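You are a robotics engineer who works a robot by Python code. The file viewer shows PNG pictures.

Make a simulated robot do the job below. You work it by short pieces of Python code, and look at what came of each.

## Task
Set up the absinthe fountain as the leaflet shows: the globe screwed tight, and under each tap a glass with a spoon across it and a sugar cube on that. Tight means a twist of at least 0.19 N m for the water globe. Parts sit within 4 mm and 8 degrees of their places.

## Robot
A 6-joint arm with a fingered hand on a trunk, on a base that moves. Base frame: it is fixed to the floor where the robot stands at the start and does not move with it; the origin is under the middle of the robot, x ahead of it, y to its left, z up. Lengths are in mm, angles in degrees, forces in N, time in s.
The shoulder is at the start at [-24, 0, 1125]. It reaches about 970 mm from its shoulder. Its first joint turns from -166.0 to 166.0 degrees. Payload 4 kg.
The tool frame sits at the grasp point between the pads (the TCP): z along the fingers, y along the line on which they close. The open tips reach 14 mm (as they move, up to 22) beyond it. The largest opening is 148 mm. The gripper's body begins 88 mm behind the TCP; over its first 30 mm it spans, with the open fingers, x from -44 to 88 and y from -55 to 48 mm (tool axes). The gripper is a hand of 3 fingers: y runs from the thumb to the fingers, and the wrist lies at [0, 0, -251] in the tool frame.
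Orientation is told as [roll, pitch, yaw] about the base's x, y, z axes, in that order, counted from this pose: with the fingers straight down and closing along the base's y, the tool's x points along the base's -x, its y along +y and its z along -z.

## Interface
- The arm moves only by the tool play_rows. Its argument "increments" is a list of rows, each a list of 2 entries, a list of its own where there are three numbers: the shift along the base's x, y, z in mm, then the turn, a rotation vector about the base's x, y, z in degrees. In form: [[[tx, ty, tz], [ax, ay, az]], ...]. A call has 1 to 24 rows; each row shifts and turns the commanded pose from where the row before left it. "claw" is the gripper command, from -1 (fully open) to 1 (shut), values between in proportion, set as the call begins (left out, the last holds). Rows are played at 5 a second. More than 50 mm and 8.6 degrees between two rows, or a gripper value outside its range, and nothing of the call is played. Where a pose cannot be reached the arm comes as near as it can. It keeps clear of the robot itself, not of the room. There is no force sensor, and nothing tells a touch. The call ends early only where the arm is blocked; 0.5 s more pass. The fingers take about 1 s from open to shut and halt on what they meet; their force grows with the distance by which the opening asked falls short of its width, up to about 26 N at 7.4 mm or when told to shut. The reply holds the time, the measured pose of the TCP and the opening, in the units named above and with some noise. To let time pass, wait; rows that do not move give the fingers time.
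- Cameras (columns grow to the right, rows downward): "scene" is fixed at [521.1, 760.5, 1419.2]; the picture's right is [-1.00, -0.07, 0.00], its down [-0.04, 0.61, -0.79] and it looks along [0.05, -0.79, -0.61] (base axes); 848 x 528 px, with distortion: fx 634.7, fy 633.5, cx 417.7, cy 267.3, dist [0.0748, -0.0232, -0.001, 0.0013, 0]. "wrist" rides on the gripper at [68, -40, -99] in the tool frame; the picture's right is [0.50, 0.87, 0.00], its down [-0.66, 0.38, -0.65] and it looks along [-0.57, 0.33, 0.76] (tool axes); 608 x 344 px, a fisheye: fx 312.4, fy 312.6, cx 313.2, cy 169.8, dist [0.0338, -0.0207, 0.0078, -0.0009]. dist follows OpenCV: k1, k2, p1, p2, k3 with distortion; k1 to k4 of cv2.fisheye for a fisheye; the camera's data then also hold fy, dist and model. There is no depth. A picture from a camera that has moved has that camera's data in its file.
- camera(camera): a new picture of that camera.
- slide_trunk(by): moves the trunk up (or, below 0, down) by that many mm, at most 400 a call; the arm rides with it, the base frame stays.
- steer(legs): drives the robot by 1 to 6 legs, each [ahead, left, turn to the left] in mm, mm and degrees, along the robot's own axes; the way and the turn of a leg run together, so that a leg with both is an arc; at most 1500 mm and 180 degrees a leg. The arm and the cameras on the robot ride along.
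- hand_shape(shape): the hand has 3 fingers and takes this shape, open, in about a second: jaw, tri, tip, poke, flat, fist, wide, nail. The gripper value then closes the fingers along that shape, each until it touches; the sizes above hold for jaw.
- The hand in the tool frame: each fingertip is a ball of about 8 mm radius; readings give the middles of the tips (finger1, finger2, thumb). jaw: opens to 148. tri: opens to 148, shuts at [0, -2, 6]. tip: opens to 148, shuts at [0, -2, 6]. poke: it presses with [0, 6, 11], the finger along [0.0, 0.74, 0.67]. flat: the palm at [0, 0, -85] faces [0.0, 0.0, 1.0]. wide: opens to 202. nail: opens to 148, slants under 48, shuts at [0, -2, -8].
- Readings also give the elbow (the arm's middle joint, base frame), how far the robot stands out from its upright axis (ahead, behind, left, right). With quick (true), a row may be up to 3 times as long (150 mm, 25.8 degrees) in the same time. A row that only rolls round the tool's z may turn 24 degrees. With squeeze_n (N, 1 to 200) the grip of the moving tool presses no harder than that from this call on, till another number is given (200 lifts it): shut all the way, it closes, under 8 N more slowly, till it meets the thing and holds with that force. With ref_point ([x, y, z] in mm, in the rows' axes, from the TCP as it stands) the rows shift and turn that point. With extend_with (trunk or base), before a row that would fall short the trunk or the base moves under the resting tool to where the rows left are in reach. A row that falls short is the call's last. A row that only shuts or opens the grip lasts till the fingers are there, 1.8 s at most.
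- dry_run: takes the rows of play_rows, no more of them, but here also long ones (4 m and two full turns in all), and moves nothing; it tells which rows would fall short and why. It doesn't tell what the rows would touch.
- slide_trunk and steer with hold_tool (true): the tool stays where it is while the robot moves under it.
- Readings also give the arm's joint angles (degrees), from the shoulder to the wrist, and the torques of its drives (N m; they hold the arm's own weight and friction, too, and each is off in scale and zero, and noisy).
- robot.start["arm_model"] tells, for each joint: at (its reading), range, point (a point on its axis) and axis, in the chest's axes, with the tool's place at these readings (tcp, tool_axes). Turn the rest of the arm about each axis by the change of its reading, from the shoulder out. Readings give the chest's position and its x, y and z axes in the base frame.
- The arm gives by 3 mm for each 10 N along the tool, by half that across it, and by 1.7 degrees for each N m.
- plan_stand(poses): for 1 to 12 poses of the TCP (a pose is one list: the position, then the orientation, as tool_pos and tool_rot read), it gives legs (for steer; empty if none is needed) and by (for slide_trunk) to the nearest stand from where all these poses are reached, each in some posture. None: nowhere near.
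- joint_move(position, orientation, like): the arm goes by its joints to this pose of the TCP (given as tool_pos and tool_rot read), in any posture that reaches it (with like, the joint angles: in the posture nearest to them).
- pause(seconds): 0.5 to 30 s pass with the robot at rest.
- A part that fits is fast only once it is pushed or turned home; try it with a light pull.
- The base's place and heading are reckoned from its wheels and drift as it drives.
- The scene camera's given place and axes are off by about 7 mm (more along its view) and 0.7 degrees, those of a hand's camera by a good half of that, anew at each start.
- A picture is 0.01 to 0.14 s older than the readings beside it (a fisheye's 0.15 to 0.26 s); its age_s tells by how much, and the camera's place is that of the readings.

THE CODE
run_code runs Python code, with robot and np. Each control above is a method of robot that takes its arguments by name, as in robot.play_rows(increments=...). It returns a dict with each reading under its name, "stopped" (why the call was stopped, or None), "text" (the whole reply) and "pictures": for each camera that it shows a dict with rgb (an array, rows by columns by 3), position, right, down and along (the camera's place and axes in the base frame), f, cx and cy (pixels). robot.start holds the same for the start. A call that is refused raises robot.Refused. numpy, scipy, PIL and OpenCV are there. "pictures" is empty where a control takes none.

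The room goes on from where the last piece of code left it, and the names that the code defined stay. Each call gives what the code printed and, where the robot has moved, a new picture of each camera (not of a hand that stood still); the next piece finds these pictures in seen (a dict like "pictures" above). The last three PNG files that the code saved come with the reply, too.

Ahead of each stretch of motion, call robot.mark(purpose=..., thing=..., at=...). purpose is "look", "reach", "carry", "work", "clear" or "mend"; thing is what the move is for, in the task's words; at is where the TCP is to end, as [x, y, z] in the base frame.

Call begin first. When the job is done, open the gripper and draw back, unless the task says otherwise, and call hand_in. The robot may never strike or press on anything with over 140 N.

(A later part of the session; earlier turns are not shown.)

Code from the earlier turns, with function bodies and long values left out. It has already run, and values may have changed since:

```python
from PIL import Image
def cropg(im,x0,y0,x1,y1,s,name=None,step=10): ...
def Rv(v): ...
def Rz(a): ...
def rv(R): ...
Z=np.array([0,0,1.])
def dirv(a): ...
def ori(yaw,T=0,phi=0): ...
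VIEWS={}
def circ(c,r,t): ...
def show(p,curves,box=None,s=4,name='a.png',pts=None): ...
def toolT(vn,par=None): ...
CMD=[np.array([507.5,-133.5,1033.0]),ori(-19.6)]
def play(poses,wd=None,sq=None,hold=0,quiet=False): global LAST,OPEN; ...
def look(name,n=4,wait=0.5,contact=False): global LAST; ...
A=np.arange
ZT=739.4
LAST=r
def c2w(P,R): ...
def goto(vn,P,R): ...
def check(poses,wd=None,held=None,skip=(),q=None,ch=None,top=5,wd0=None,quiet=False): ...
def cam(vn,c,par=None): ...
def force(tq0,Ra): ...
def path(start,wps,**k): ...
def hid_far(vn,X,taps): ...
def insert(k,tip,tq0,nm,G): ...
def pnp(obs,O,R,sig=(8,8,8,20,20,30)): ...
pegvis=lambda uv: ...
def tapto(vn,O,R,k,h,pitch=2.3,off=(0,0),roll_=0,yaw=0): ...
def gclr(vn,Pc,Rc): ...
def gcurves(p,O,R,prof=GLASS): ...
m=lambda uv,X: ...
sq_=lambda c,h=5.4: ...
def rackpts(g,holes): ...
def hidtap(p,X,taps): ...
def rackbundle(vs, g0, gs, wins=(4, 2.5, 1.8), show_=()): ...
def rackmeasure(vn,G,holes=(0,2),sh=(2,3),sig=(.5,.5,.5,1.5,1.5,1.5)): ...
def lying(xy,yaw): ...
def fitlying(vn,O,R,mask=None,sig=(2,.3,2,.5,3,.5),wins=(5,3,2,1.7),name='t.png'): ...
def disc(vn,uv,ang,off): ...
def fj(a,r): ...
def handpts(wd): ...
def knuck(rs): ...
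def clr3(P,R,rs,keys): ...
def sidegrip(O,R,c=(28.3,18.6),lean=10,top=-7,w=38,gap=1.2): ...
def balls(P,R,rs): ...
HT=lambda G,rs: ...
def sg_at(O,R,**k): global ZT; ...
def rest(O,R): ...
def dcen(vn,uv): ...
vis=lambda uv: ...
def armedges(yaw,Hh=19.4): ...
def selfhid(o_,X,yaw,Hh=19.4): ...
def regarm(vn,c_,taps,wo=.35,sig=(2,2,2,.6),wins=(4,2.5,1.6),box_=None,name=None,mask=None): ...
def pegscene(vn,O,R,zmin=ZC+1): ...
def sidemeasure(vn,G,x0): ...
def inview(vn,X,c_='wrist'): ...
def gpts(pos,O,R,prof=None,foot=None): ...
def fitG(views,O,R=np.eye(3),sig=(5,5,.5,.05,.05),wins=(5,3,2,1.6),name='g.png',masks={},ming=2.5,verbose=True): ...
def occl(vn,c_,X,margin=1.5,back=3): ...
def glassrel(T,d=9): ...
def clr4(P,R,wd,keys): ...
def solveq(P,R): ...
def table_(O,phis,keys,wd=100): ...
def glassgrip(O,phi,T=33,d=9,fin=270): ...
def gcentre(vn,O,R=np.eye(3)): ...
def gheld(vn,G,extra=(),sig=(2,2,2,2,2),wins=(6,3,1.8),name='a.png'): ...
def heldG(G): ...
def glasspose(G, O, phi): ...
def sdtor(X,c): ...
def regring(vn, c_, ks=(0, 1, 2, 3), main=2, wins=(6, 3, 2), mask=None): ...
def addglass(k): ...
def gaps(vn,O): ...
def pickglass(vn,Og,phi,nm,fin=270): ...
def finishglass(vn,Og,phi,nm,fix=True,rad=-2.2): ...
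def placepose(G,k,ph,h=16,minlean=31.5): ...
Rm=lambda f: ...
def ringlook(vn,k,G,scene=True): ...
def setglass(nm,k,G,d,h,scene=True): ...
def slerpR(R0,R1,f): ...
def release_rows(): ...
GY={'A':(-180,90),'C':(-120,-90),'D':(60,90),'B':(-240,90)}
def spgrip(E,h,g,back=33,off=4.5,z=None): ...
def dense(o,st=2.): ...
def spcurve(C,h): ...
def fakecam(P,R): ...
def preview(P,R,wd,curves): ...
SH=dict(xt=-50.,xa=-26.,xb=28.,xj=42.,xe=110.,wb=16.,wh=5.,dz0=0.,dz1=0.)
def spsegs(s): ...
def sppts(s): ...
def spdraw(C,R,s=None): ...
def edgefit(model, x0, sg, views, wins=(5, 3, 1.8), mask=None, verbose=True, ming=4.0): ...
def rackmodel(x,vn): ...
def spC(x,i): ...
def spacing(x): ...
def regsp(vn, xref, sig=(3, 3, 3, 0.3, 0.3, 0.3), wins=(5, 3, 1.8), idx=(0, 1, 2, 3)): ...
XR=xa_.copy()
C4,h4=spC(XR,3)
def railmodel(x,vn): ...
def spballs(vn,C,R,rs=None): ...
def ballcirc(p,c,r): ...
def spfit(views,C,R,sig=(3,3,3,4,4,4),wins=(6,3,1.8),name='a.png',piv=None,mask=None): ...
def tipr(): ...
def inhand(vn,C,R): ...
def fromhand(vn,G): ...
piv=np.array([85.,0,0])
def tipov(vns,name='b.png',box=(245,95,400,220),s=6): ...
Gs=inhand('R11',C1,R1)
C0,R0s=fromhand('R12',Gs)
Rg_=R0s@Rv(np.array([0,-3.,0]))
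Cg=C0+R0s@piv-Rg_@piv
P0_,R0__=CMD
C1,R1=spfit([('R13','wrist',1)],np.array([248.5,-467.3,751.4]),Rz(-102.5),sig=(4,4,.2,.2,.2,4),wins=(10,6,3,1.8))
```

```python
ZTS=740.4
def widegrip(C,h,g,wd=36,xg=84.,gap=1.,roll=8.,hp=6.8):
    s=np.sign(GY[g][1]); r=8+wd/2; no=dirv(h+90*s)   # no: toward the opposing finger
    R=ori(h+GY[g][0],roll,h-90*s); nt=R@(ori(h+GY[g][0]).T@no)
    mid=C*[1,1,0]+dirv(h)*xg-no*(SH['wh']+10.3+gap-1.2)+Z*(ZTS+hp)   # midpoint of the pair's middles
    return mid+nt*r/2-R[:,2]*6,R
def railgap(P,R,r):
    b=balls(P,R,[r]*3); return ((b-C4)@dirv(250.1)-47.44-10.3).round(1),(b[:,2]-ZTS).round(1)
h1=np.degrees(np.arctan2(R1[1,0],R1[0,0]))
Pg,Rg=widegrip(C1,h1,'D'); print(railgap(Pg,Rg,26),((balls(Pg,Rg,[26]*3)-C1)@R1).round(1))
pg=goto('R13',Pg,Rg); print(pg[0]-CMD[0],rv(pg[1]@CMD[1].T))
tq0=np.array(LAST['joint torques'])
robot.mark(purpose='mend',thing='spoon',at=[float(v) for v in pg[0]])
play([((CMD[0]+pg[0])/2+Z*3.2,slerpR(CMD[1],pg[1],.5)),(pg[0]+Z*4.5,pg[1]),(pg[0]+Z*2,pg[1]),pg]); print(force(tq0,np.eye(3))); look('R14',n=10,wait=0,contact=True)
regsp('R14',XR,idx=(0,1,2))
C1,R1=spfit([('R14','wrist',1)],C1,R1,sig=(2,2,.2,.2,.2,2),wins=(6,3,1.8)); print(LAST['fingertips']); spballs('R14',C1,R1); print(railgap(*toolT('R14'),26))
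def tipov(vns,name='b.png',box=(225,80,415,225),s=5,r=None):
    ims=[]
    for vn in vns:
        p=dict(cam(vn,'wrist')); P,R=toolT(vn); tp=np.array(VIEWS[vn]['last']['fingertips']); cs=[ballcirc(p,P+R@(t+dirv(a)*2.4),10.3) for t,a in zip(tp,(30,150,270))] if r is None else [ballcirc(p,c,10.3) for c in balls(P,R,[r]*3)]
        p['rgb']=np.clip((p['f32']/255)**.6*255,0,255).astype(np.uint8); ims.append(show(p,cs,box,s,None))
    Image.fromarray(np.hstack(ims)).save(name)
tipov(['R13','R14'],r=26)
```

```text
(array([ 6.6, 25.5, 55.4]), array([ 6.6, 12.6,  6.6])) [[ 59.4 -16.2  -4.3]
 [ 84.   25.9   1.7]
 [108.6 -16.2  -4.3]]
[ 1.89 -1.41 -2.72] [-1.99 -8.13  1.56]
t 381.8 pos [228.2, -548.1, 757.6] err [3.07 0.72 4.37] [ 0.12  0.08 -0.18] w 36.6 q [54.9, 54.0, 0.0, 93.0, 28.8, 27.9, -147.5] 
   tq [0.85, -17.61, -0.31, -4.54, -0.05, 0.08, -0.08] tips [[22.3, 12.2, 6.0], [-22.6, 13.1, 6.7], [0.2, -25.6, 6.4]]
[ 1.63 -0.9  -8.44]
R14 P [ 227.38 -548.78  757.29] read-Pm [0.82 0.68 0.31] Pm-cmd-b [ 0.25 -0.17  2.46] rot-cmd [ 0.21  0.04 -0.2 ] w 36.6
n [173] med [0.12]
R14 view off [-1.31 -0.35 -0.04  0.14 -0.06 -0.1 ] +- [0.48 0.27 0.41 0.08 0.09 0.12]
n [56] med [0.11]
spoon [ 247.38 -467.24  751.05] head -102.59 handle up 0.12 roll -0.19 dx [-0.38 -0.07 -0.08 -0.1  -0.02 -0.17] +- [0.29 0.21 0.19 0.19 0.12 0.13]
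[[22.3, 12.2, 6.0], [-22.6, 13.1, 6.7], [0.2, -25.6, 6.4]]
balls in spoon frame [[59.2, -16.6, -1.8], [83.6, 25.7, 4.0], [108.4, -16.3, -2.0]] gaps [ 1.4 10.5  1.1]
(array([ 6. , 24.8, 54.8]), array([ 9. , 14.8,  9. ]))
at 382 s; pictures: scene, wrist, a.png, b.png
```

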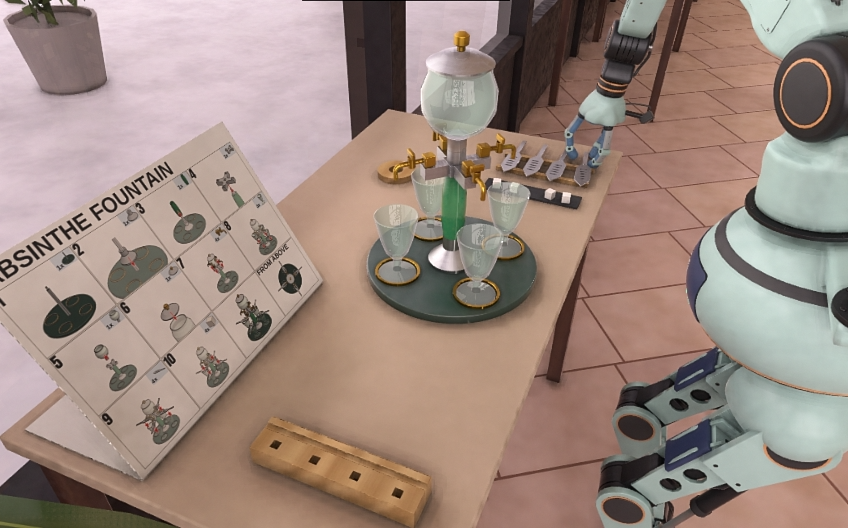

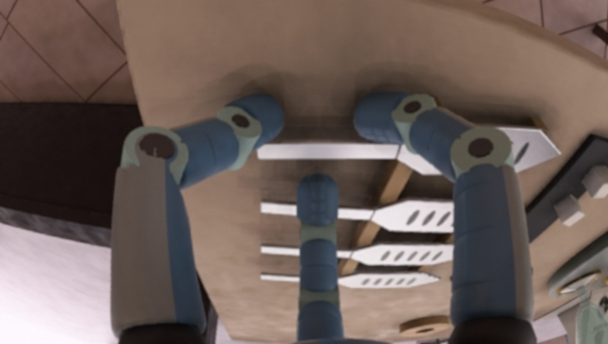

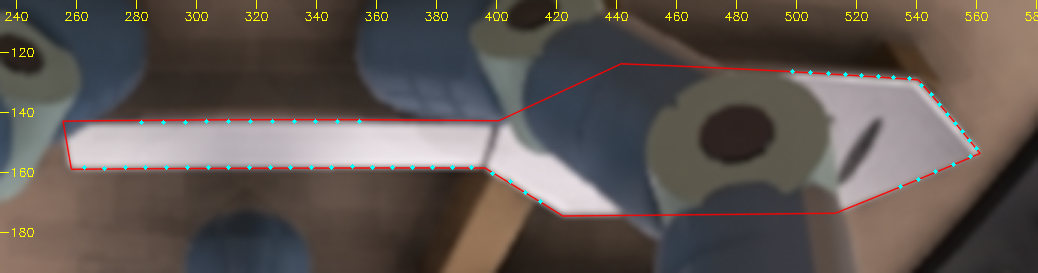

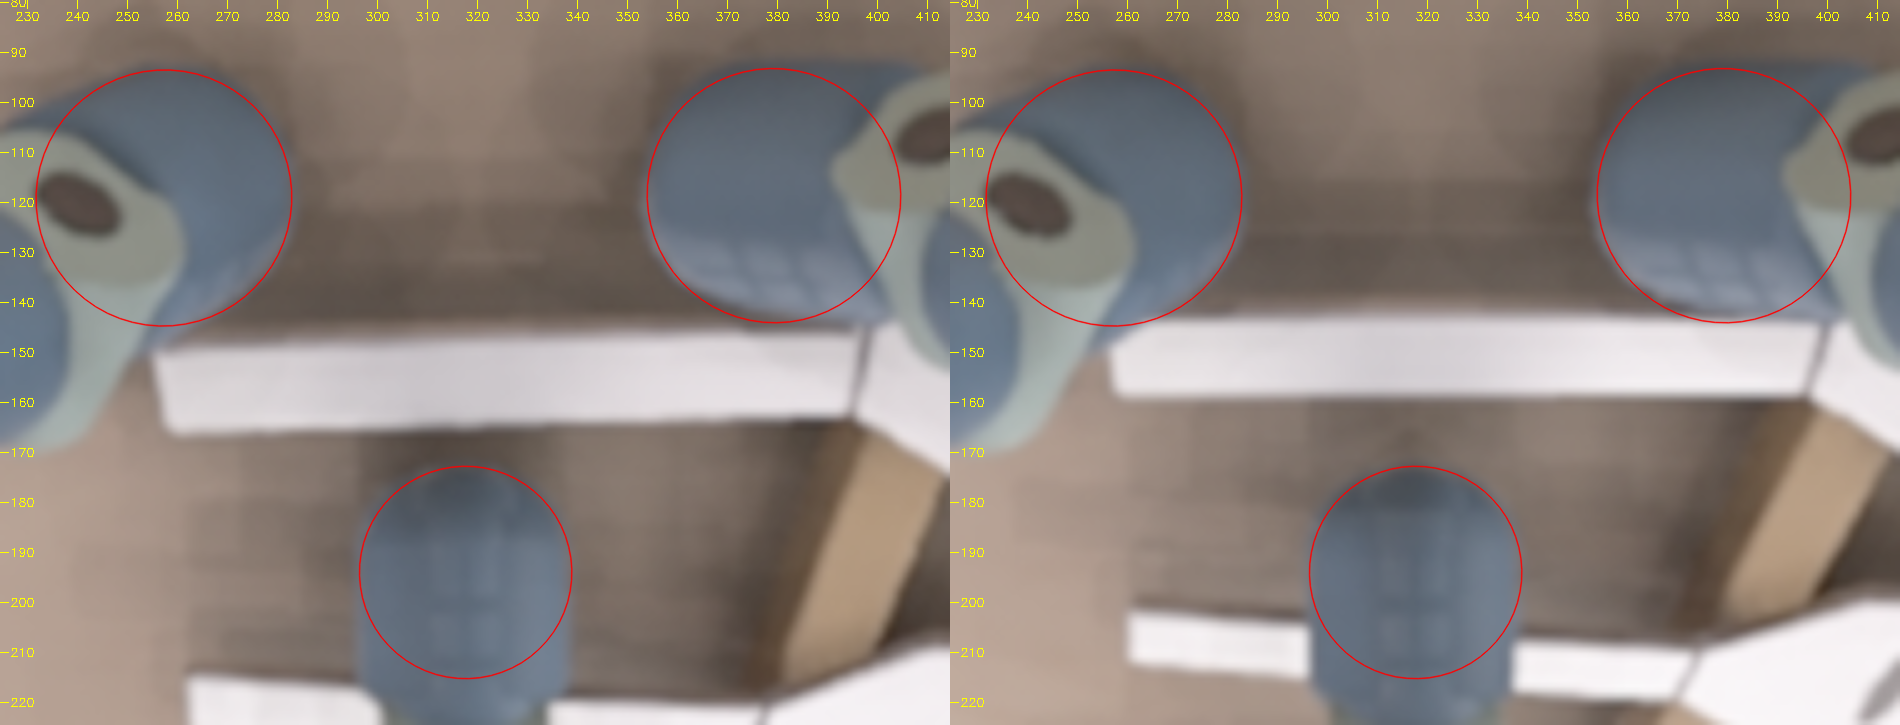

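```python
play([],wd=0,sq=11,hold=1); look('R15',n=10,wait=0.5,contact=True)
regsp('R15',XR,idx=(0,1,2))
C1,R1=spfit([('R15','wrist',1)],C1,R1,sig=(2,3,1,4,1,3),wins=(9,5,3,1.8)); print(tipr(),LAST['fingertips']); spballs('R15',C1,R1,tipr())
tipov(['R15'])
```

```text
t 382.5 pos [227.9, -548.5, 757.8] err [2.77 0.32 4.57] [ 0.07 -0.42 -0.14] w 19.9 q [55.1, 53.9, 0.0, 93.2, 29.7, 27.7, -148.5] 
   tq [1.56, -18.48, -0.54, -4.29, 0.27, 0.23, -0.18] tips [[16.6, 10.0, 6.1], [-15.8, 9.3, 6.0], [0.0, -18.0, 5.9]]
R15 P [ 228.17 -548.99  756.29] read-Pm [0.63 0.09 0.11] Pm-cmd-b [ 1.03 -0.37  1.46] rot-cmd [ 0.35 -0.49 -0.17] w 11.3
n [140] med [0.11]
R15 view off [-2.85 -0.41  1.3   0.02  0.12  0.08] +- [0.5  0.26 0.42 0.09 0.09 0.13]
n [41] med [0.14]
spoon [ 247.   -468.02  752.16] head -100.48 handle up -0.71 roll -0.36 dx [ 0.78  2.94 -0.12 -0.19  0.82  2.12] +- [1.3  0.86 0.82 0.54 0.44 0.48]
[12.39 16.95 14.22] [[10.9, 5.9, 7.4], [-15.1, 7.7, 6.9], [0.7, -14.2, 5.8]]
balls in spoon frame [[70.2, -12.9, -0.7], [83.6, 13.2, 3.3], [97.3, -14.5, -0.6]] gaps [-2.4 -2.1 -0.7]
at 383 s; pictures: scene, wrist, a.png, b.png
```

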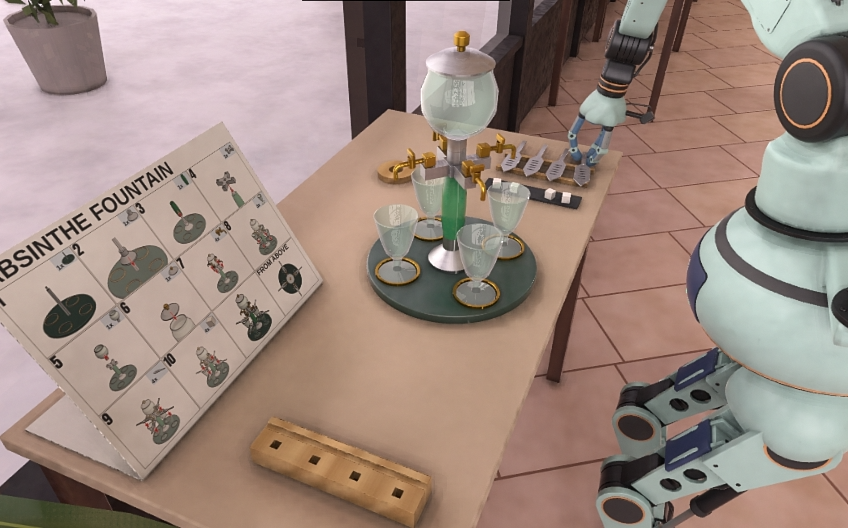

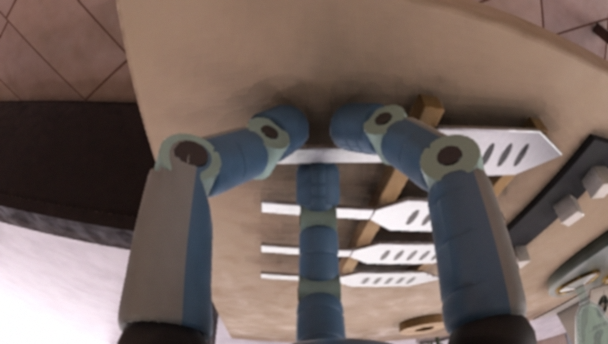

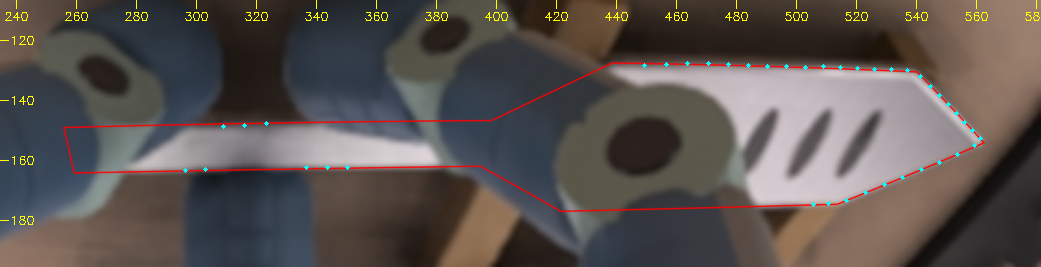

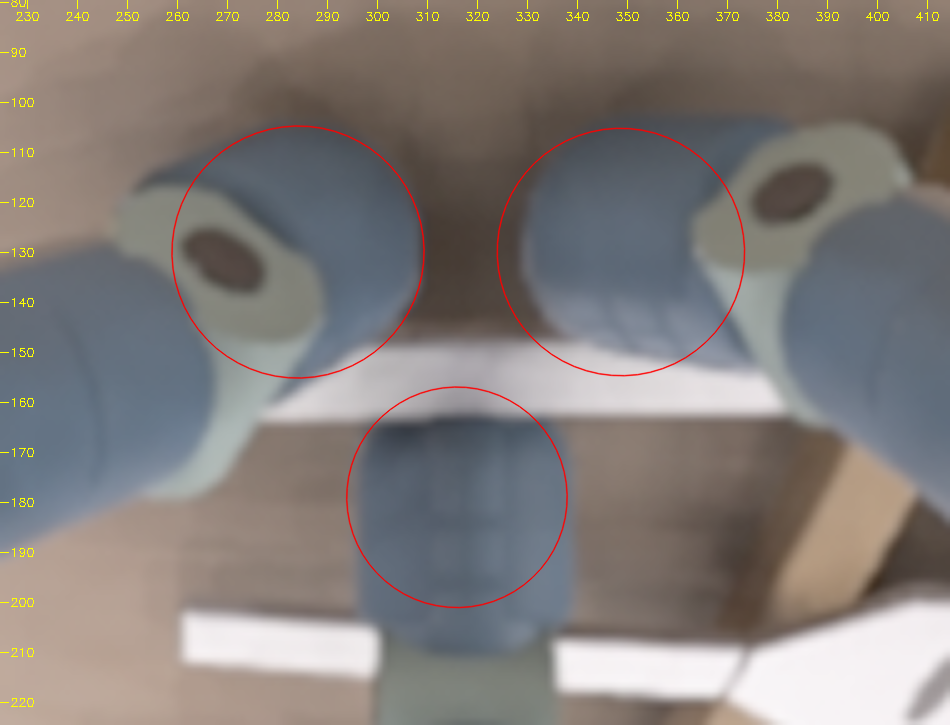

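```python
Gs=inhand('R15',C1,R1)
LAST=robot.pause(seconds=0.5); print(LAST['fingertips'],LAST['width'])
P0_,R0__=CMD
robot.mark(purpose='carry',thing='spoon',at=[float(v) for v in P0_+Z*16])
play([(P0_+Z*z,R0__) for z in (3,6,11,16)]); look('R16',n=10,wait=0.5)
regsp('R16',XR,idx=(0,1,2))
C0,R0s=fromhand('R16',Gs); Rg_=R0s@Rv(np.array([0,-3.,0])); Cg=C0+R0s@piv-Rg_@piv
C1,R1=spfit([('R16','wrist',1)],Cg,Rg_,sig=(1.5,1.5,1,6,6,3),wins=(14,8,4,1.8)); print(tipr(),LAST['fingertips']); spballs('R16',C1,R1,tipr())
print('rail pts',C1+R1@[-27,0,0]); tipov(['R16'])
```

```text
[[5.6, 1.1, 3.5], [-14.4, 8.3, 6.1], [-0.7, -9.6, 3.9]] 10.9
t 384.8 pos [227.5, -548.9, 769.5] err [ 2.37 -0.08  0.27] [ 0.07 -0.42 -0.24] w 11.0 q [55.3, 52.3, 0.0, 93.8, 29.0, 28.8, -147.7] 
   tq [2.04, -21.33, -0.14, -5.83, 0.06, 0.23, -0.08] tips [[6.6, 0.0, 3.3], [-12.9, 7.8, 5.8], [-0.7, -9.6, 3.9]]
R16 P [ 227.12 -549.39  770.2 ] read-Pm [ 0.39  0.72 -0.54] Pm-cmd-b [-0.02 -1.1  -0.9 ] rot-cmd [ 0.21 -0.49 -0.16] w 11.0
n [123] med [0.1]
R16 view off [-1.19 -0.63  0.01  0.04  0.01 -0.06] +- [0.6  0.37 0.55 0.12 0.11 0.18]
n [37] med [0.09]
spoon [ 247.12 -468.18  754.32] head -98.75 handle up 7.01 roll -0.66 dx [-1.01  1.97  1.   -0.28 -4.64  1.81] +- [0.73 0.78 0.78 0.48 0.33 0.37]
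[ 6.6  16.19  9.63] [[6.6, 0.0, 3.3], [-13.9, 8.3, 6.0], [-0.7, -9.6, 3.9]]
balls in spoon frame [[75.8, -11.8, -0.1], [85.3, 10.5, 2.3], [93.8, -14.4, -2.5]] gaps [-3.4 -4.8 -0.9]
rail pts [ 251.19 -441.69  751.02]
at 385 s; pictures: scene, wrist, a.png, b.png
```

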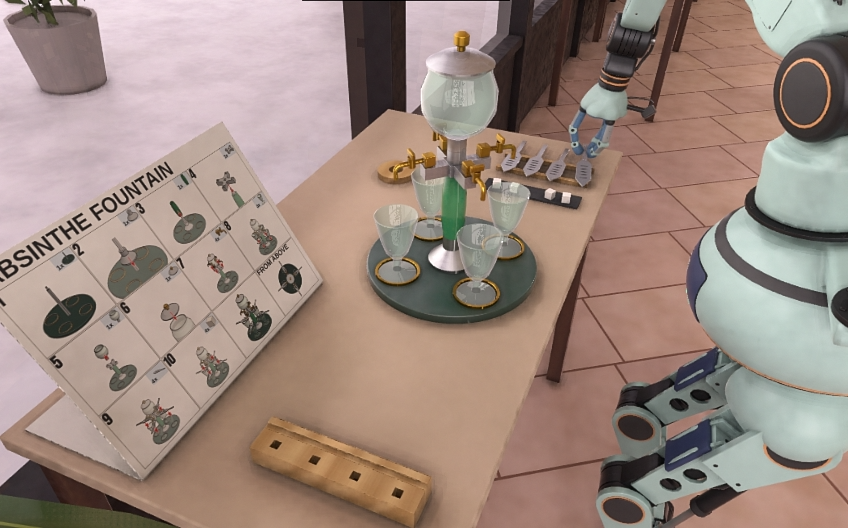

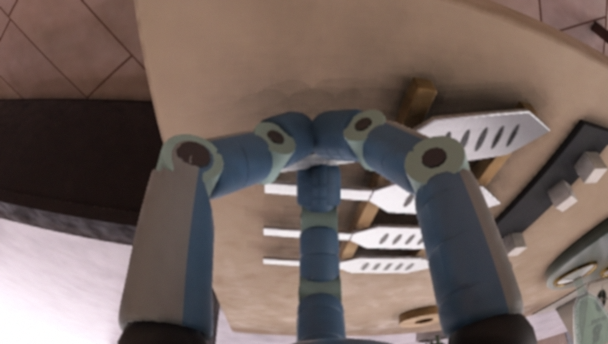

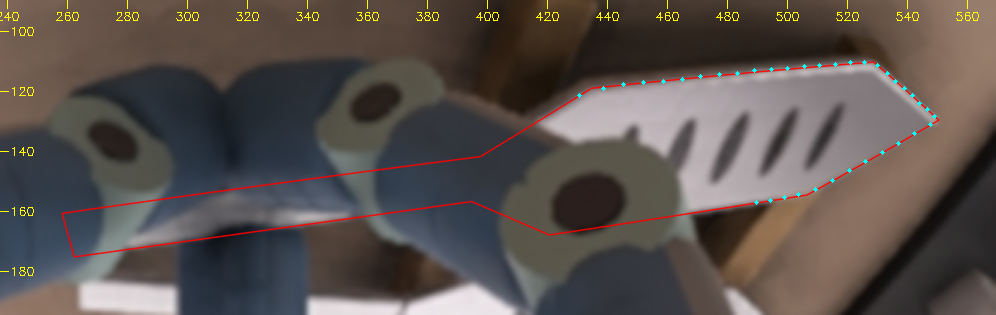

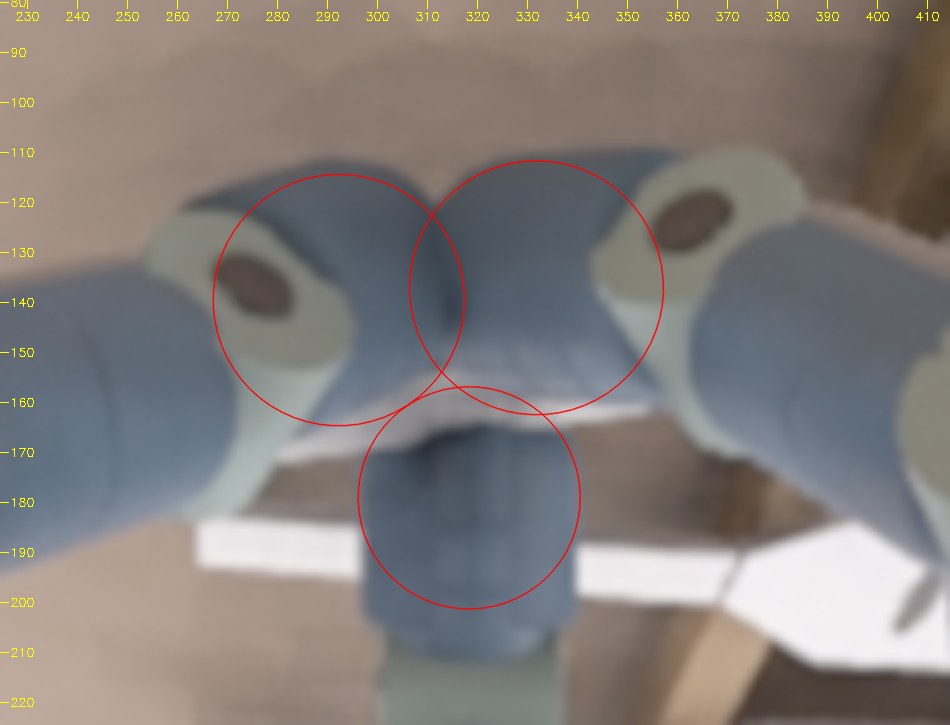

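```python
P0_,R0__=CMD
d=dirv(170)*4
robot.mark(purpose='mend',thing='spoon',at=[float(v) for v in P0_-Z*13+d])
play([(P0_-Z*z+d*min(1,z/9),R0__) for z in (4,9,12,13)],quiet=True)
play([],wd=36,hold=1); look('R17',n=10,wait=0.5)
regsp('R17',XR,idx=(0,1,2))
C1,R1=spfit([('R17','wrist',1)],np.array([246.5,-467.8,751.4]),Rz(-101),sig=(4,4,.2,.2,.2,4),wins=(10,6,3,1.8)); print(tipr()); spballs('R17',C1,R1)
cur=sum([spdraw(spC(XR,i)[0],Rz(spC(XR,i)[1])) for i in range(3)],[])+spdraw(C1,R1)
GY['F']=(0,-90)
h1=np.degrees(np.arctan2(R1[1,0],R1[0,0]))
r_=[]
for hz,wd in ((20,26),(0,26),(0,8)):
    P,R=spgrip(C1+dirv(h1)*SH['xe'],h1,'F',back=35,off=4,z=757+hz); r_.append(preview(P,R,wd,cur+[circ(C1-Z*2,35.5,A(0,361,5.))]))
Image.fromarray(np.hstack(r_)).save('b.png')
```

```text
t 387.5 pos [224.8, -549.0, 758.5] err [ 3.61 -0.88  2.27] [ 0.21 -0.41 -0.13] w 37.7 q [55.5, 53.7, 0.0, 93.5, 29.9, 28.0, -149.0] 
   tq [1.85, -21.29, -0.62, -5.47, 0.07, 0.01, -0.1] tips [[21.8, 13.1, 5.1], [-22.2, 12.7, 6.1], [0.0, -26.4, 4.9]]
R17 P [ 223.62 -548.55  758.24] read-Pm [ 1.   -0.18  0.08] Pm-cmd-b [ 0.61 -0.9   0.58] rot-cmd [ 0.27 -0.42 -0.16] w 37.7
n [171] med [0.11]
R17 view off [-1.55 -0.98  0.85  0.07  0.02 -0.04] +- [0.49 0.28 0.41 0.08 0.09 0.12]
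n [60] med [0.22]
spoon [ 244.72 -468.52  751.41] head -100.29 handle up -0.03 roll -0.11 dx [ 1.03 -0.55 -0.04 -0.11  0.03  0.71] +- [0.22 0.21 0.18 0.19 0.12 0.14]
[25.43 25.58 26.4 ]
balls in spoon frame [[57.9, -20.5, -0.2], [83.9, 20.9, 5.9], [107.1, -22.1, -0.3]] gaps [5.2 5.6 6.8]
at 388 s; pictures: scene, wrist, a.png, b.png
```

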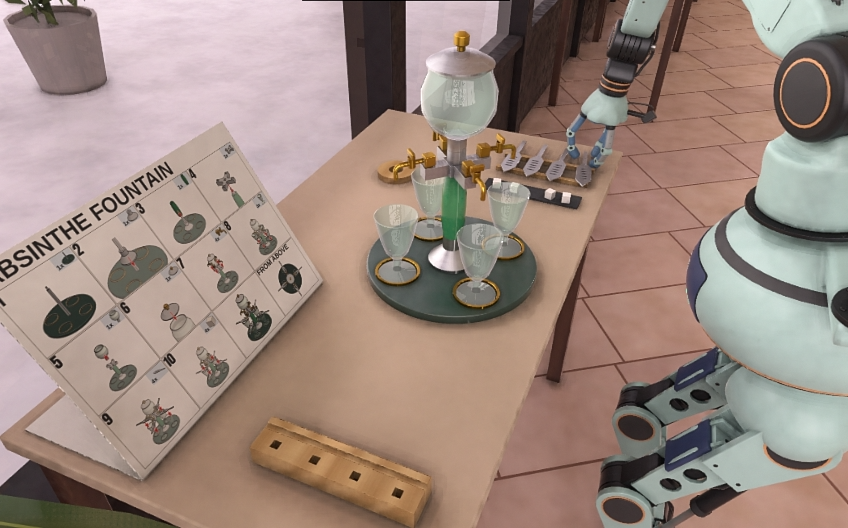

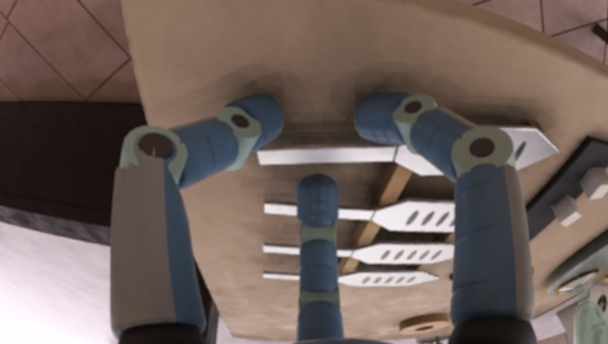

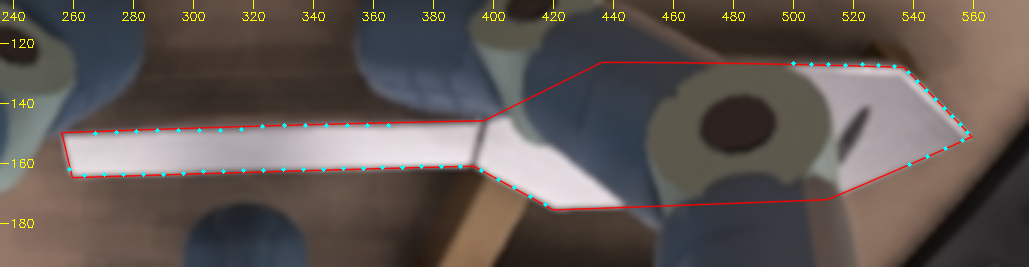

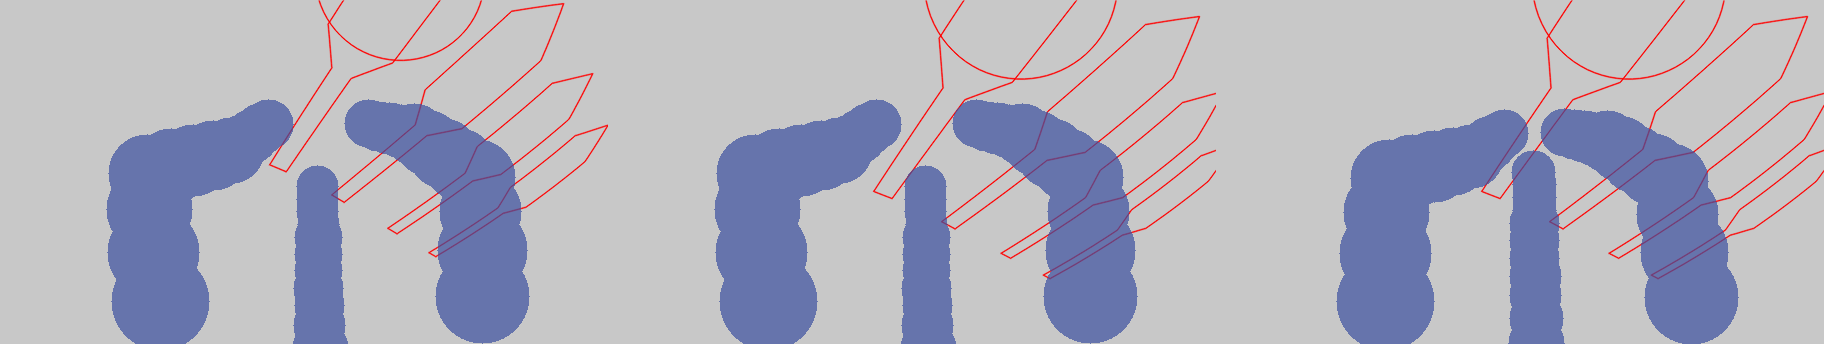

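```python
for xg in (74,76,78):
    Pg,Rg=widegrip(C1,h1,'F',wd=26,xg=xg,gap=1.2,roll=4,hp=9.0); print(xg,railgap(Pg,Rg,21),((balls(Pg,Rg,[21]*3)-C1)@R1).round(1).tolist())
Pg,Rg=widegrip(C1,h1,'F',wd=26,xg=77,gap=1.2,roll=4,hp=9.0)
pg=goto('R17',Pg+Z*15,Rg)
P0_,R0__=CMD
ps=[(P0_+Z*7,R0__)]+path((P0_+Z*7,R0__),[(P0_+Z*17,slerpR(R0__,pg[1],.1)),(pg[0]+Z*3,slerpR(R0__,pg[1],.8)),pg],ease=False,dang=8)
check(ps,26,top=2,skip=('spoons',))
for P_,R_ in ps: b=balls(*c2w(P_,R_),[22]*3); print((b[:,2]-751.6).round(1),end=' ')
robot.mark(purpose='mend',thing='spoon',at=[float(v) for v in pg[0]])
play(ps[:2],quiet=True); play(ps[2:],wd=26); look('R18',n=10,wait=0.5)
uv=regsp('R18',XR,idx=(0,1,2))
C2,R2=spfit([('R18','wrist',1)],C1,R1,sig=(2,2,.5,.2,.2,1),wins=(8,4,1.8)); spballs('R18',C2,R2)
```

```text
74 (array([-2.5, 37.5, 23.3]), array([ 8.9,  8.9, 11.4])) [[53.7, 16.5, -2.0], [94.3, 16.5, -2.0], [74.0, -18.6, 0.4]]
76 (array([-0.5, 39.4, 25.3]), array([ 8.9,  8.9, 11.4])) [[55.7, 16.5, -2.0], [96.3, 16.5, -2.0], [76.0, -18.6, 0.4]]
78 (array([ 1.4, 41.4, 27.3]), array([ 8.9,  8.9, 11.4])) [[57.7, 16.5, -2.0], [98.3, 16.5, -2.0], [78.0, -18.6, 0.4]]
n 9 ikerr 0.0 qend [ 49.  54.   0.  88.   3.  36. -62.] maxdq [ 1.  1.  0.  2.  4.  2. 12.] min|J6| 28.0
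  clear [('table', (7.5, 0, 11)), ('tray', (110.6, 6, 3))]
[ 5.5 10.6  5.7] [15.5 19.6 15.6] [15.7 19.  15.8] [15.6 18.  15.8] [15.3 17.1 15.9] [15.1 16.2 16. ] [14.6 15.2 16.1] [13.4 13.6 15.5] [11.4 11.3 14.2] t 390.6 pos [237.7, -544.7, 769.6] err [ 2.39 -0.02  1.34] [-0.11 -0.59 -0.49] w 24.8 q [49.5, 53.9, 0.0, 87.7, 4.2, 35.7, -61.9] 
   tq [1.57, -21.98, -0.36, -6.19, 0.11, 0.23, -0.17] tips [[17.4, 11.0, 6.4], [-18.7, 10.3, 6.0], [-0.1, -20.1, 5.7]]
R18 P [ 237.41 -545.09  769.57] read-Pm [0.35 0.55 0.45] Pm-cmd-b [ 0.14 -0.87 -0.41] rot-cmd [-0.08 -0.55 -0.36] w 24.8
n [167] med [0.19]
R18 view off [-0.74  0.37  0.94  0.04  0.07 -0.03] +- [0.18 0.3  0.3  0.14 0.09 0.12]
n [57] med [0.22]
spoon [ 244.53 -468.28  751.31] head -100.25 handle up 0.14 roll -0.13 dx [-0.19 -0.18  0.15 -0.02 -0.17  0.04] +- [0.21 0.11 0.35 0.2  0.18 0.1 ]
balls in spoon frame [[55.5, 16.9, 12.4], [96.1, 16.8, 12.2], [75.7, -18.2, 14.6]] gaps [1.6 1.5 2.9]
at 391 s; pictures: scene, wrist, a.png
```

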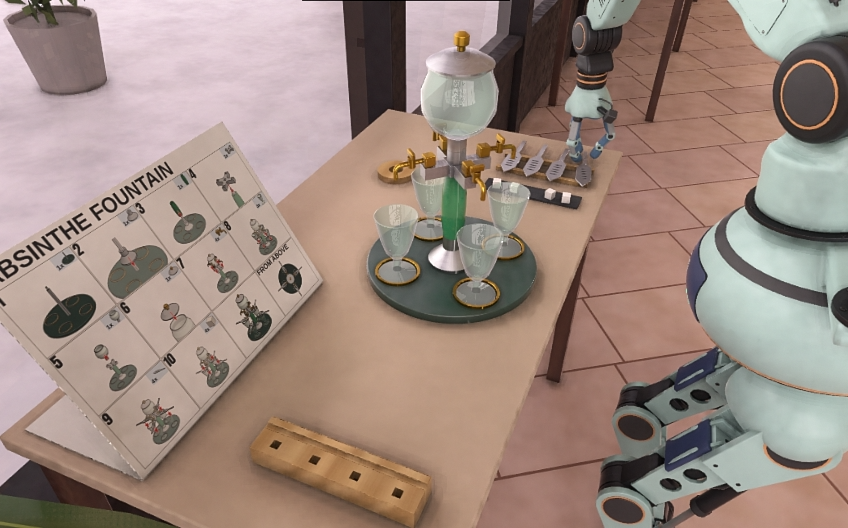

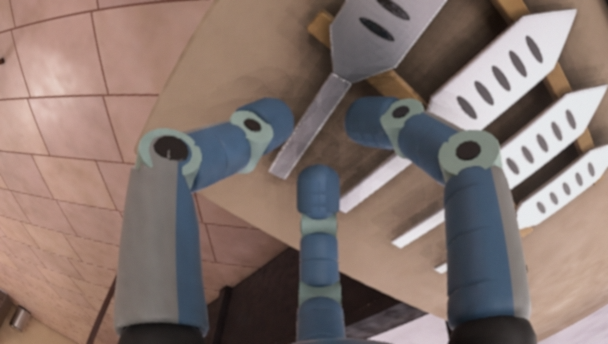

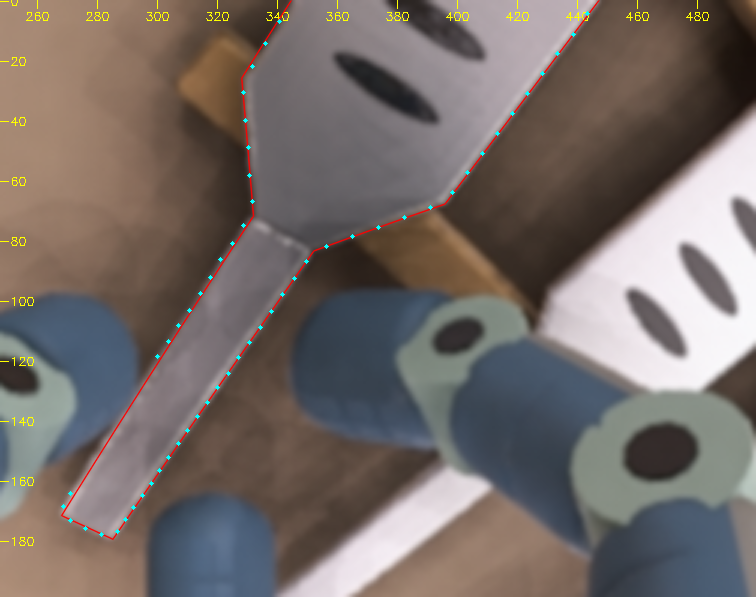

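```python
C1=(C1+C2)/2; C1[2]=751.5
Pg,Rg=widegrip(C1,h1,'F',wd=26,xg=78,gap=1.2,roll=4,hp=8.8)
pg=goto('R18',Pg,Rg); print(pg[0]-CMD[0],rv(pg[1]@CMD[1].T)); tq0=np.array(LAST['joint torques'])
robot.mark(purpose='mend',thing='spoon',at=[float(v) for v in pg[0]])
play([(pg[0]+Z*z,pg[1]) for z in (10,5,2,0)]); print(force(tq0,np.eye(3))); look('R19',n=10,wait=0,contact=True)
uv=regsp('R19',XR,idx=(0,1,2))
C2,R2=spfit([('R19','wrist',1)],C1,R1,sig=(2,2,.5,.2,.2,1),wins=(8,4,1.8)); spballs('R19',C2,R2); print(railgap(*toolT('R19'),21))
```

```text
[ -0.75  -2.24 -14.59] [-0.15  0.01  0.13]
t 392.1 pos [237.0, -546.2, 756.6] err [2.44 0.71 2.94] [ 0.12 -0.71 -0.52] w 24.8 q [49.5, 55.7, 0.0, 86.6, 4.4, 35.0, -62.2] 
   tq [2.22, -20.4, -0.63, -5.38, 0.03, 0.06, -0.12] tips [[17.3, 10.3, 6.2], [-18.7, 10.3, 6.0], [-0.1, -20.1, 5.7]]
[-0.39  0.06 -3.13]
R19 P [ 236.53 -546.9   756.39] read-Pm [0.47 0.7  0.21] Pm-cmd-b [-0.03 -0.18  1.13] rot-cmd [ 0.09 -0.65 -0.52] w 24.8
n [155] med [0.28]
R19 view off [-0.98 -0.15  1.34  0.12  0.12  0.08] +- [0.16 0.3  0.23 0.14 0.07 0.13]
n [64] med [0.35]
spoon [ 244.38 -468.05  751.56] head -100.28 handle up 0.13 roll -0.1 dx [-0.3  -0.3   0.3   0.01 -0.16  0.01] +- [0.21 0.11 0.31 0.2  0.17 0.1 ]
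balls in spoon frame [[58.2, 16.4, -0.6], [98.7, 16.4, -0.9], [78.4, -18.6, 1.6]] gaps [1.2 1.1 3.4]
(array([ 1.6, 41.5, 27.4]), array([10.6, 10.4, 13. ]))
at 392 s; pictures: scene, wrist, a.png
```

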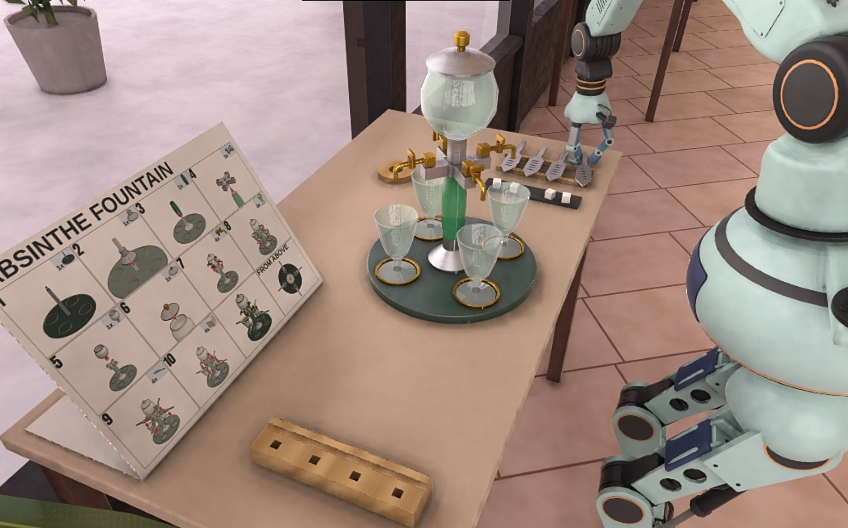

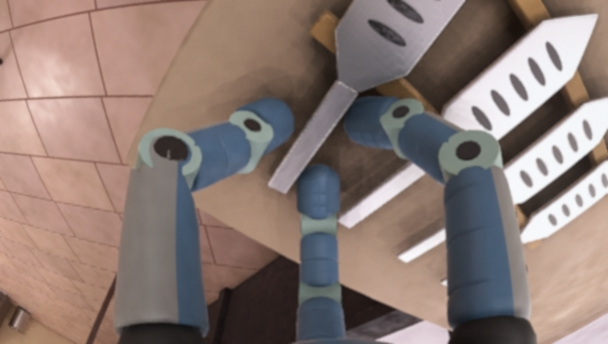

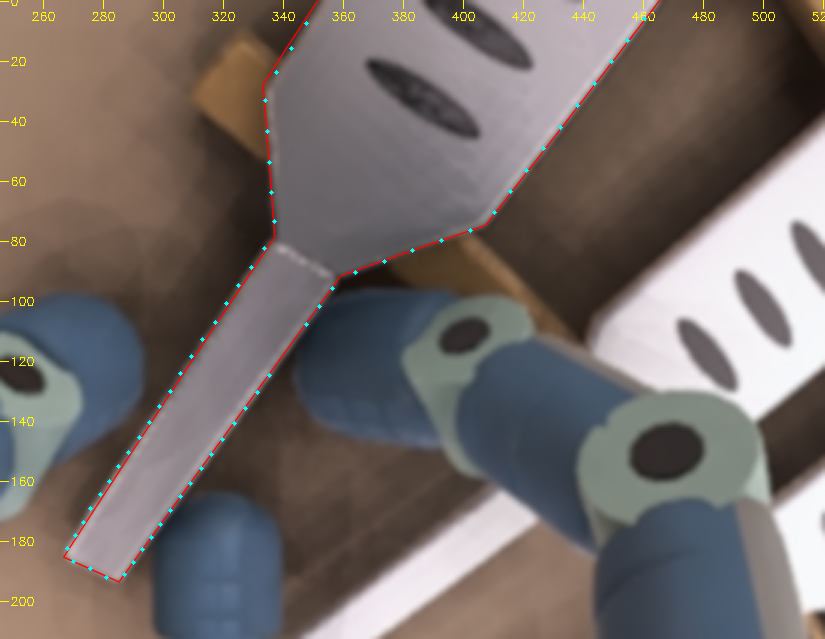

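```python
play([],wd=0,sq=18,hold=1); look('R20',n=10,wait=1.0,contact=True)
regsp('R20',XR,idx=(0,1,2))
C1,R1=spfit([('R20','wrist',1)],C2,R2,sig=(2,3,2,10,3,4),wins=(12,7,3,1.8)); print(tipr(),LAST['fingertips']); spballs('R20',C1,R1,tipr())
```

```text
t 393.2 pos [236.8, -546.6, 756.3] err [2.24 0.31 2.64] [ 0.02 -0.7  -0.52] w 9.3 q [49.5, 55.8, 0.0, 86.6, 4.4, 35.0, -62.3] 
   tq [1.57, -21.37, -0.43, -5.22, -0.09, 0.16, -0.06] tips [[10.6, 6.9, 6.3], [-9.3, 6.4, 5.6], [-0.2, -15.0, 6.8]]
R20 P [ 236.32 -547.08  756.51] read-Pm [0.48 0.68 0.19] Pm-cmd-b [-0.24 -0.36  1.25] rot-cmd [ 0.03 -0.64 -0.52] w 0.0
n [156] med [0.29]
R20 view off [-1.05 -0.14  0.59  0.08  0.18  0.04] +- [0.21 0.26 0.34 0.13 0.1  0.12]
n [29] med [0.25]
spoon [ 244.71 -468.72  750.71] head -97.27 handle up 2.34 roll 18.0 dx [ 0.42  4.91  2.44 18.17 -1.72  3.33] +- [0.31 0.41 1.48 3.97 1.4  0.33]
[6.71 7.36 8.71] [[5.9, 3.2, 7.7], [-6.3, 3.8, 6.2], [0.5, -8.7, 7.6]]
balls in spoon frame [[70.5, 3.8, -4.2], [86.8, 3.0, -4.7], [77.5, -11.2, 1.6]] gaps [-11.4 -12.2  -4.1]
at 394 s; pictures: scene, wrist, a.png
```

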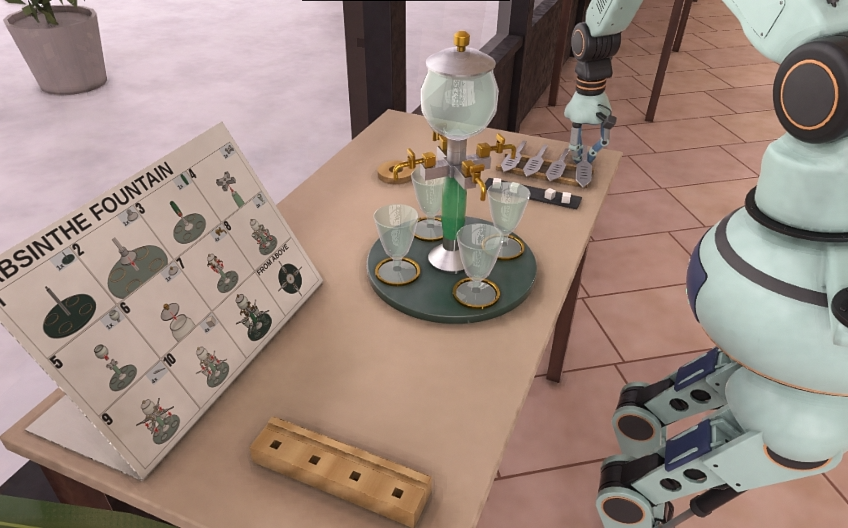

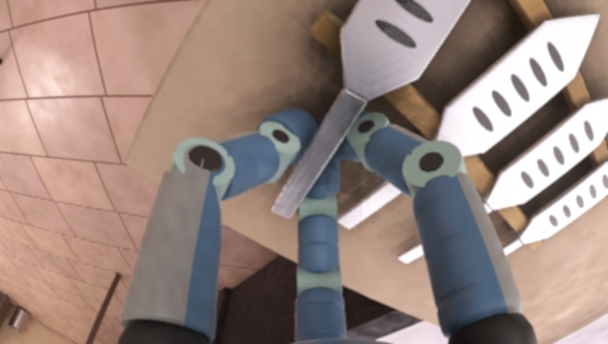

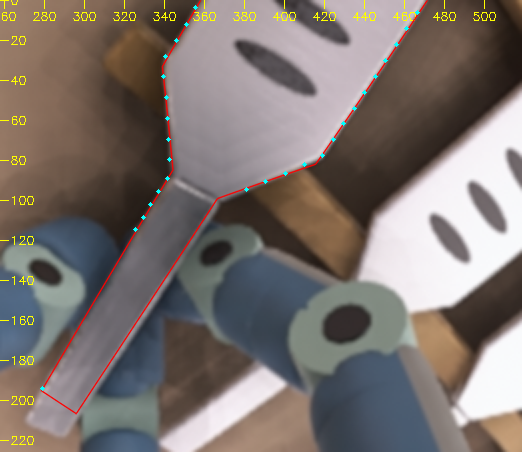

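```python
P0_,R0__=CMD
d=dirv(168)*11+dirv(255)*2
robot.mark(purpose='mend',thing='spoon',at=[float(v) for v in P0_+d])
play([(P0_+d*.4+Z*.5,R0__),(P0_+d*.8+Z*.5,R0__),(P0_+d+Z*.5,R0__)],quiet=True)
play([],wd=26,hold=1); look('R21',n=10,wait=0.6)
regsp('R21',XR,idx=(0,1,2))
C1,R1=spfit([('R21','wrist',1)],np.array([241.,-467.5,751.5]),Rz(-104),sig=(4,4,.3,.3,.3,4),wins=(14,8,4,1.8)); print(tipr()); spballs('R21',C1,R1); print((C1-C4)@np.c_[dirv(250.1),dirv(340.1)])
```

```text
t 396.4 pos [225.7, -547.7, 755.5] err [ 2.42 -1.14  1.34] [ 0.12 -0.71 -0.52] w 26.4 q [50.5, 55.5, 0.0, 87.5, 4.5, 34.4, -63.4] 
   tq [2.12, -21.24, 0.07, -5.71, 0.1, 0.19, -0.14] tips [[18.4, 10.0, 5.6], [-19.2, 9.8, 5.8], [-0.2, -21.1, 6.1]]
R21 P [ 226.27 -547.44  756.24] read-Pm [ 0.11 -0.09 -0.55] Pm-cmd-b [ 1.41 -1.55  0.68] rot-cmd [ 0.06 -0.7  -0.47] w 26.0
n [145] med [0.27]
R21 view off [-1.13  0.41  0.48 -0.04  0.09  0.03] +- [0.15 0.34 0.24 0.14 0.08 0.14]
n [64] med [0.33]
spoon [ 234.33 -465.86  751.09] head -100.52 handle up 0.33 roll 0.02 dx [-0.14 -1.72  0.08  0.03 -0.33  3.48] +- [0.17 0.09 0.24 0.29 0.22 0.11]
[20.62 20.93 21.1 ]
balls in spoon frame [[60.3, 16.7, -1.5], [100.9, 16.9, -1.8], [80.7, -18.2, 0.8]] gaps [1.5 1.6 2.9]
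[  6.05 -19.58]
at 397 s; pictures: scene, wrist, a.png
```

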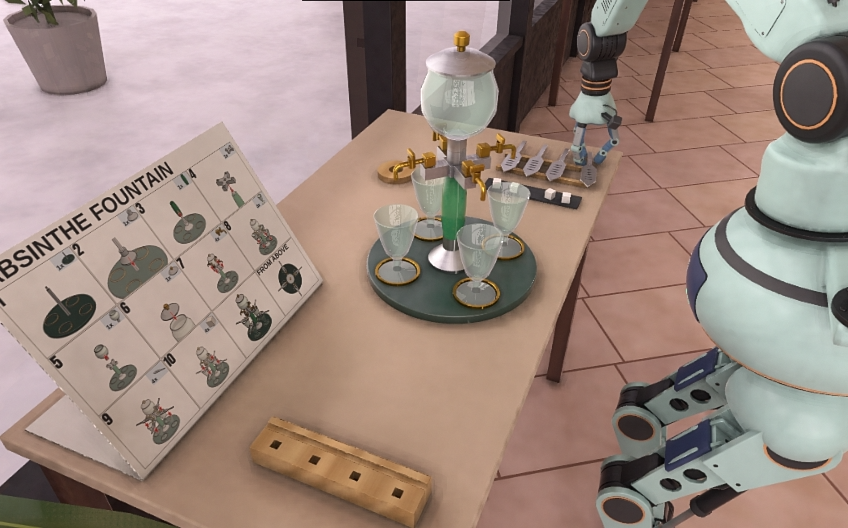

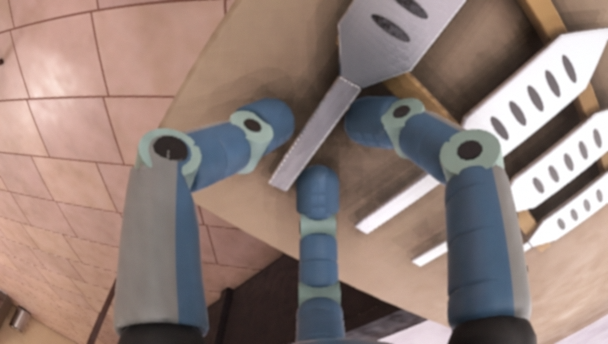

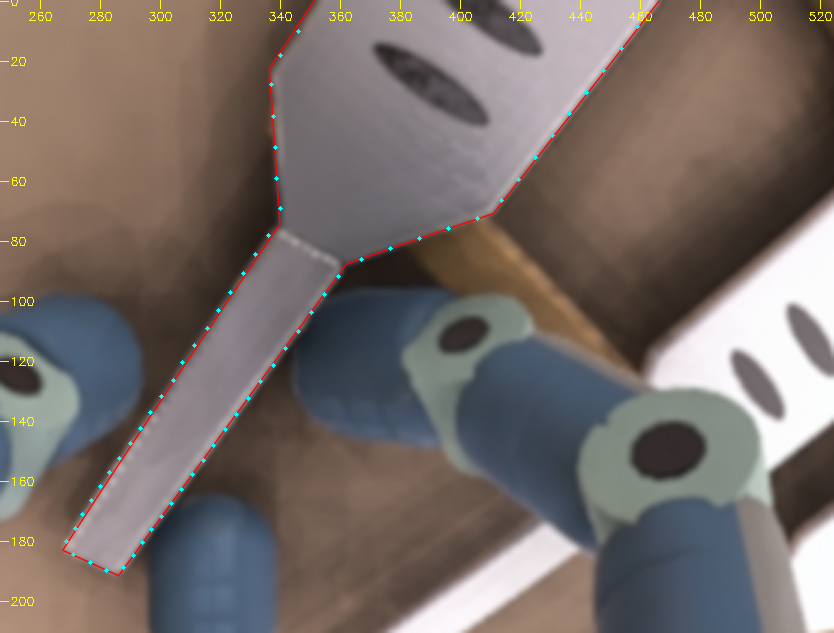

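```python
Cc=np.array([244.4,-468.1,751.5]); pv=np.array([-25.,0,0])
for pit,rol in ((4,0),(6,0),(5,15),(5,-15),(8,10)):
    Rb_=Rz(-100); Rg_=Rb_@Rv(np.array([0,-pit,0.]))@Rv(np.array([rol,0,0.])); Cg=Cc+Rb_@pv-Rg_@pv
    Ct,Rt=spfit([('R20','wrist',1)],Cg,Rg_,sig=(4,5,5,15,6,4),wins=(12,7,3,1.8),name='a.png' if (pit,rol)==(5,15) else None)
    P,R=toolT('R20'); print('   mids',(((np.array(VIEWS['R20']['last']['fingertips'])@R.T+P)-Ct)@Rt).round(1).tolist(),'front',(Ct+Rt@[-24,16,0])[2].round(1),(Ct+Rt@[-24,-16,0])[2].round(1),'rear',(Ct+Rt@[40,-11,0])[2].round(1))
p=cam('R20','wrist'); g=np.clip((p['f32']/255)**.7*255,0,255).astype(np.uint8); a=cropg(g,250,60,410,230,6)
b=cropg(cam('R20','scene')['rgb'],560,125,620,193,15)
Image.fromarray(np.hstack([a,b])).save('b.png')
```

```text
n [41] med [0.24]
spoon [ 245.02 -467.14  753.04] head -98.98 handle up 7.92 roll 0.87 dx [-1.21  1.96  5.67  0.99 -3.91  1.05] +- [0.21 0.17 0.52 2.69 0.74 0.14]
   mids [[72.7, 5.2, -14.1], [85.0, 5.6, -14.3], [77.9, -6.8, -13.7]] front 750.0 749.5 rear 758.4
n [41] med [0.23]
spoon [ 245.01 -467.11  753.14] head -98.98 handle up 7.89 roll 0.67 dx [-1.1   1.93  1.93  0.8  -1.88  1.02] +- [0.2  0.17 0.53 2.64 0.74 0.16]
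   mids [[72.7, 5.3, -14.1], [85.0, 5.7, -14.4], [77.9, -6.7, -13.7]] front 750.0 749.7 rear 758.5
n [41] med [0.31]
spoon [ 245.27 -467.45  751.83] head -99.17 handle up 8.47 roll 3.02 dx [ -1.01   2.76   2.74 -11.84  -3.3    1.36] +- [0.23 0.11 0.61 3.26 0.78 0.17]
   mids [[72.4, 4.7, -13.7], [84.7, 5.1, -14.1], [77.7, -7.3, -12.9]] front 749.1 747.5 rear 757.1
n [41] med [0.21]
spoon [ 244.97 -467.05  753.45] head -98.94 handle up 7.73 roll 0.06 dx [-1.16  0.85  4.28 15.18 -2.85  0.69] +- [0.2  0.28 0.46 2.5  0.72 0.22]
   mids [[72.8, 5.4, -14.2], [85.1, 5.8, -14.4], [77.9, -6.6, -13.9]] front 750.2 750.2 rear 758.8
n [41] med [0.22]
spoon [ 245.05 -467.16  752.9 ] head -99.0 handle up 8.01 roll 1.06 dx [-1.09  1.59 -2.25 -8.79  0.09  0.99] +- [0.18 0.1  0.54 2.68 0.75 0.13]
   mids [[72.7, 5.2, -14.0], [85.0, 5.6, -14.3], [77.9, -6.8, -13.6]] front 749.8 749.3 rear 758.3
at 397 s; pictures: a.png, b.png
```

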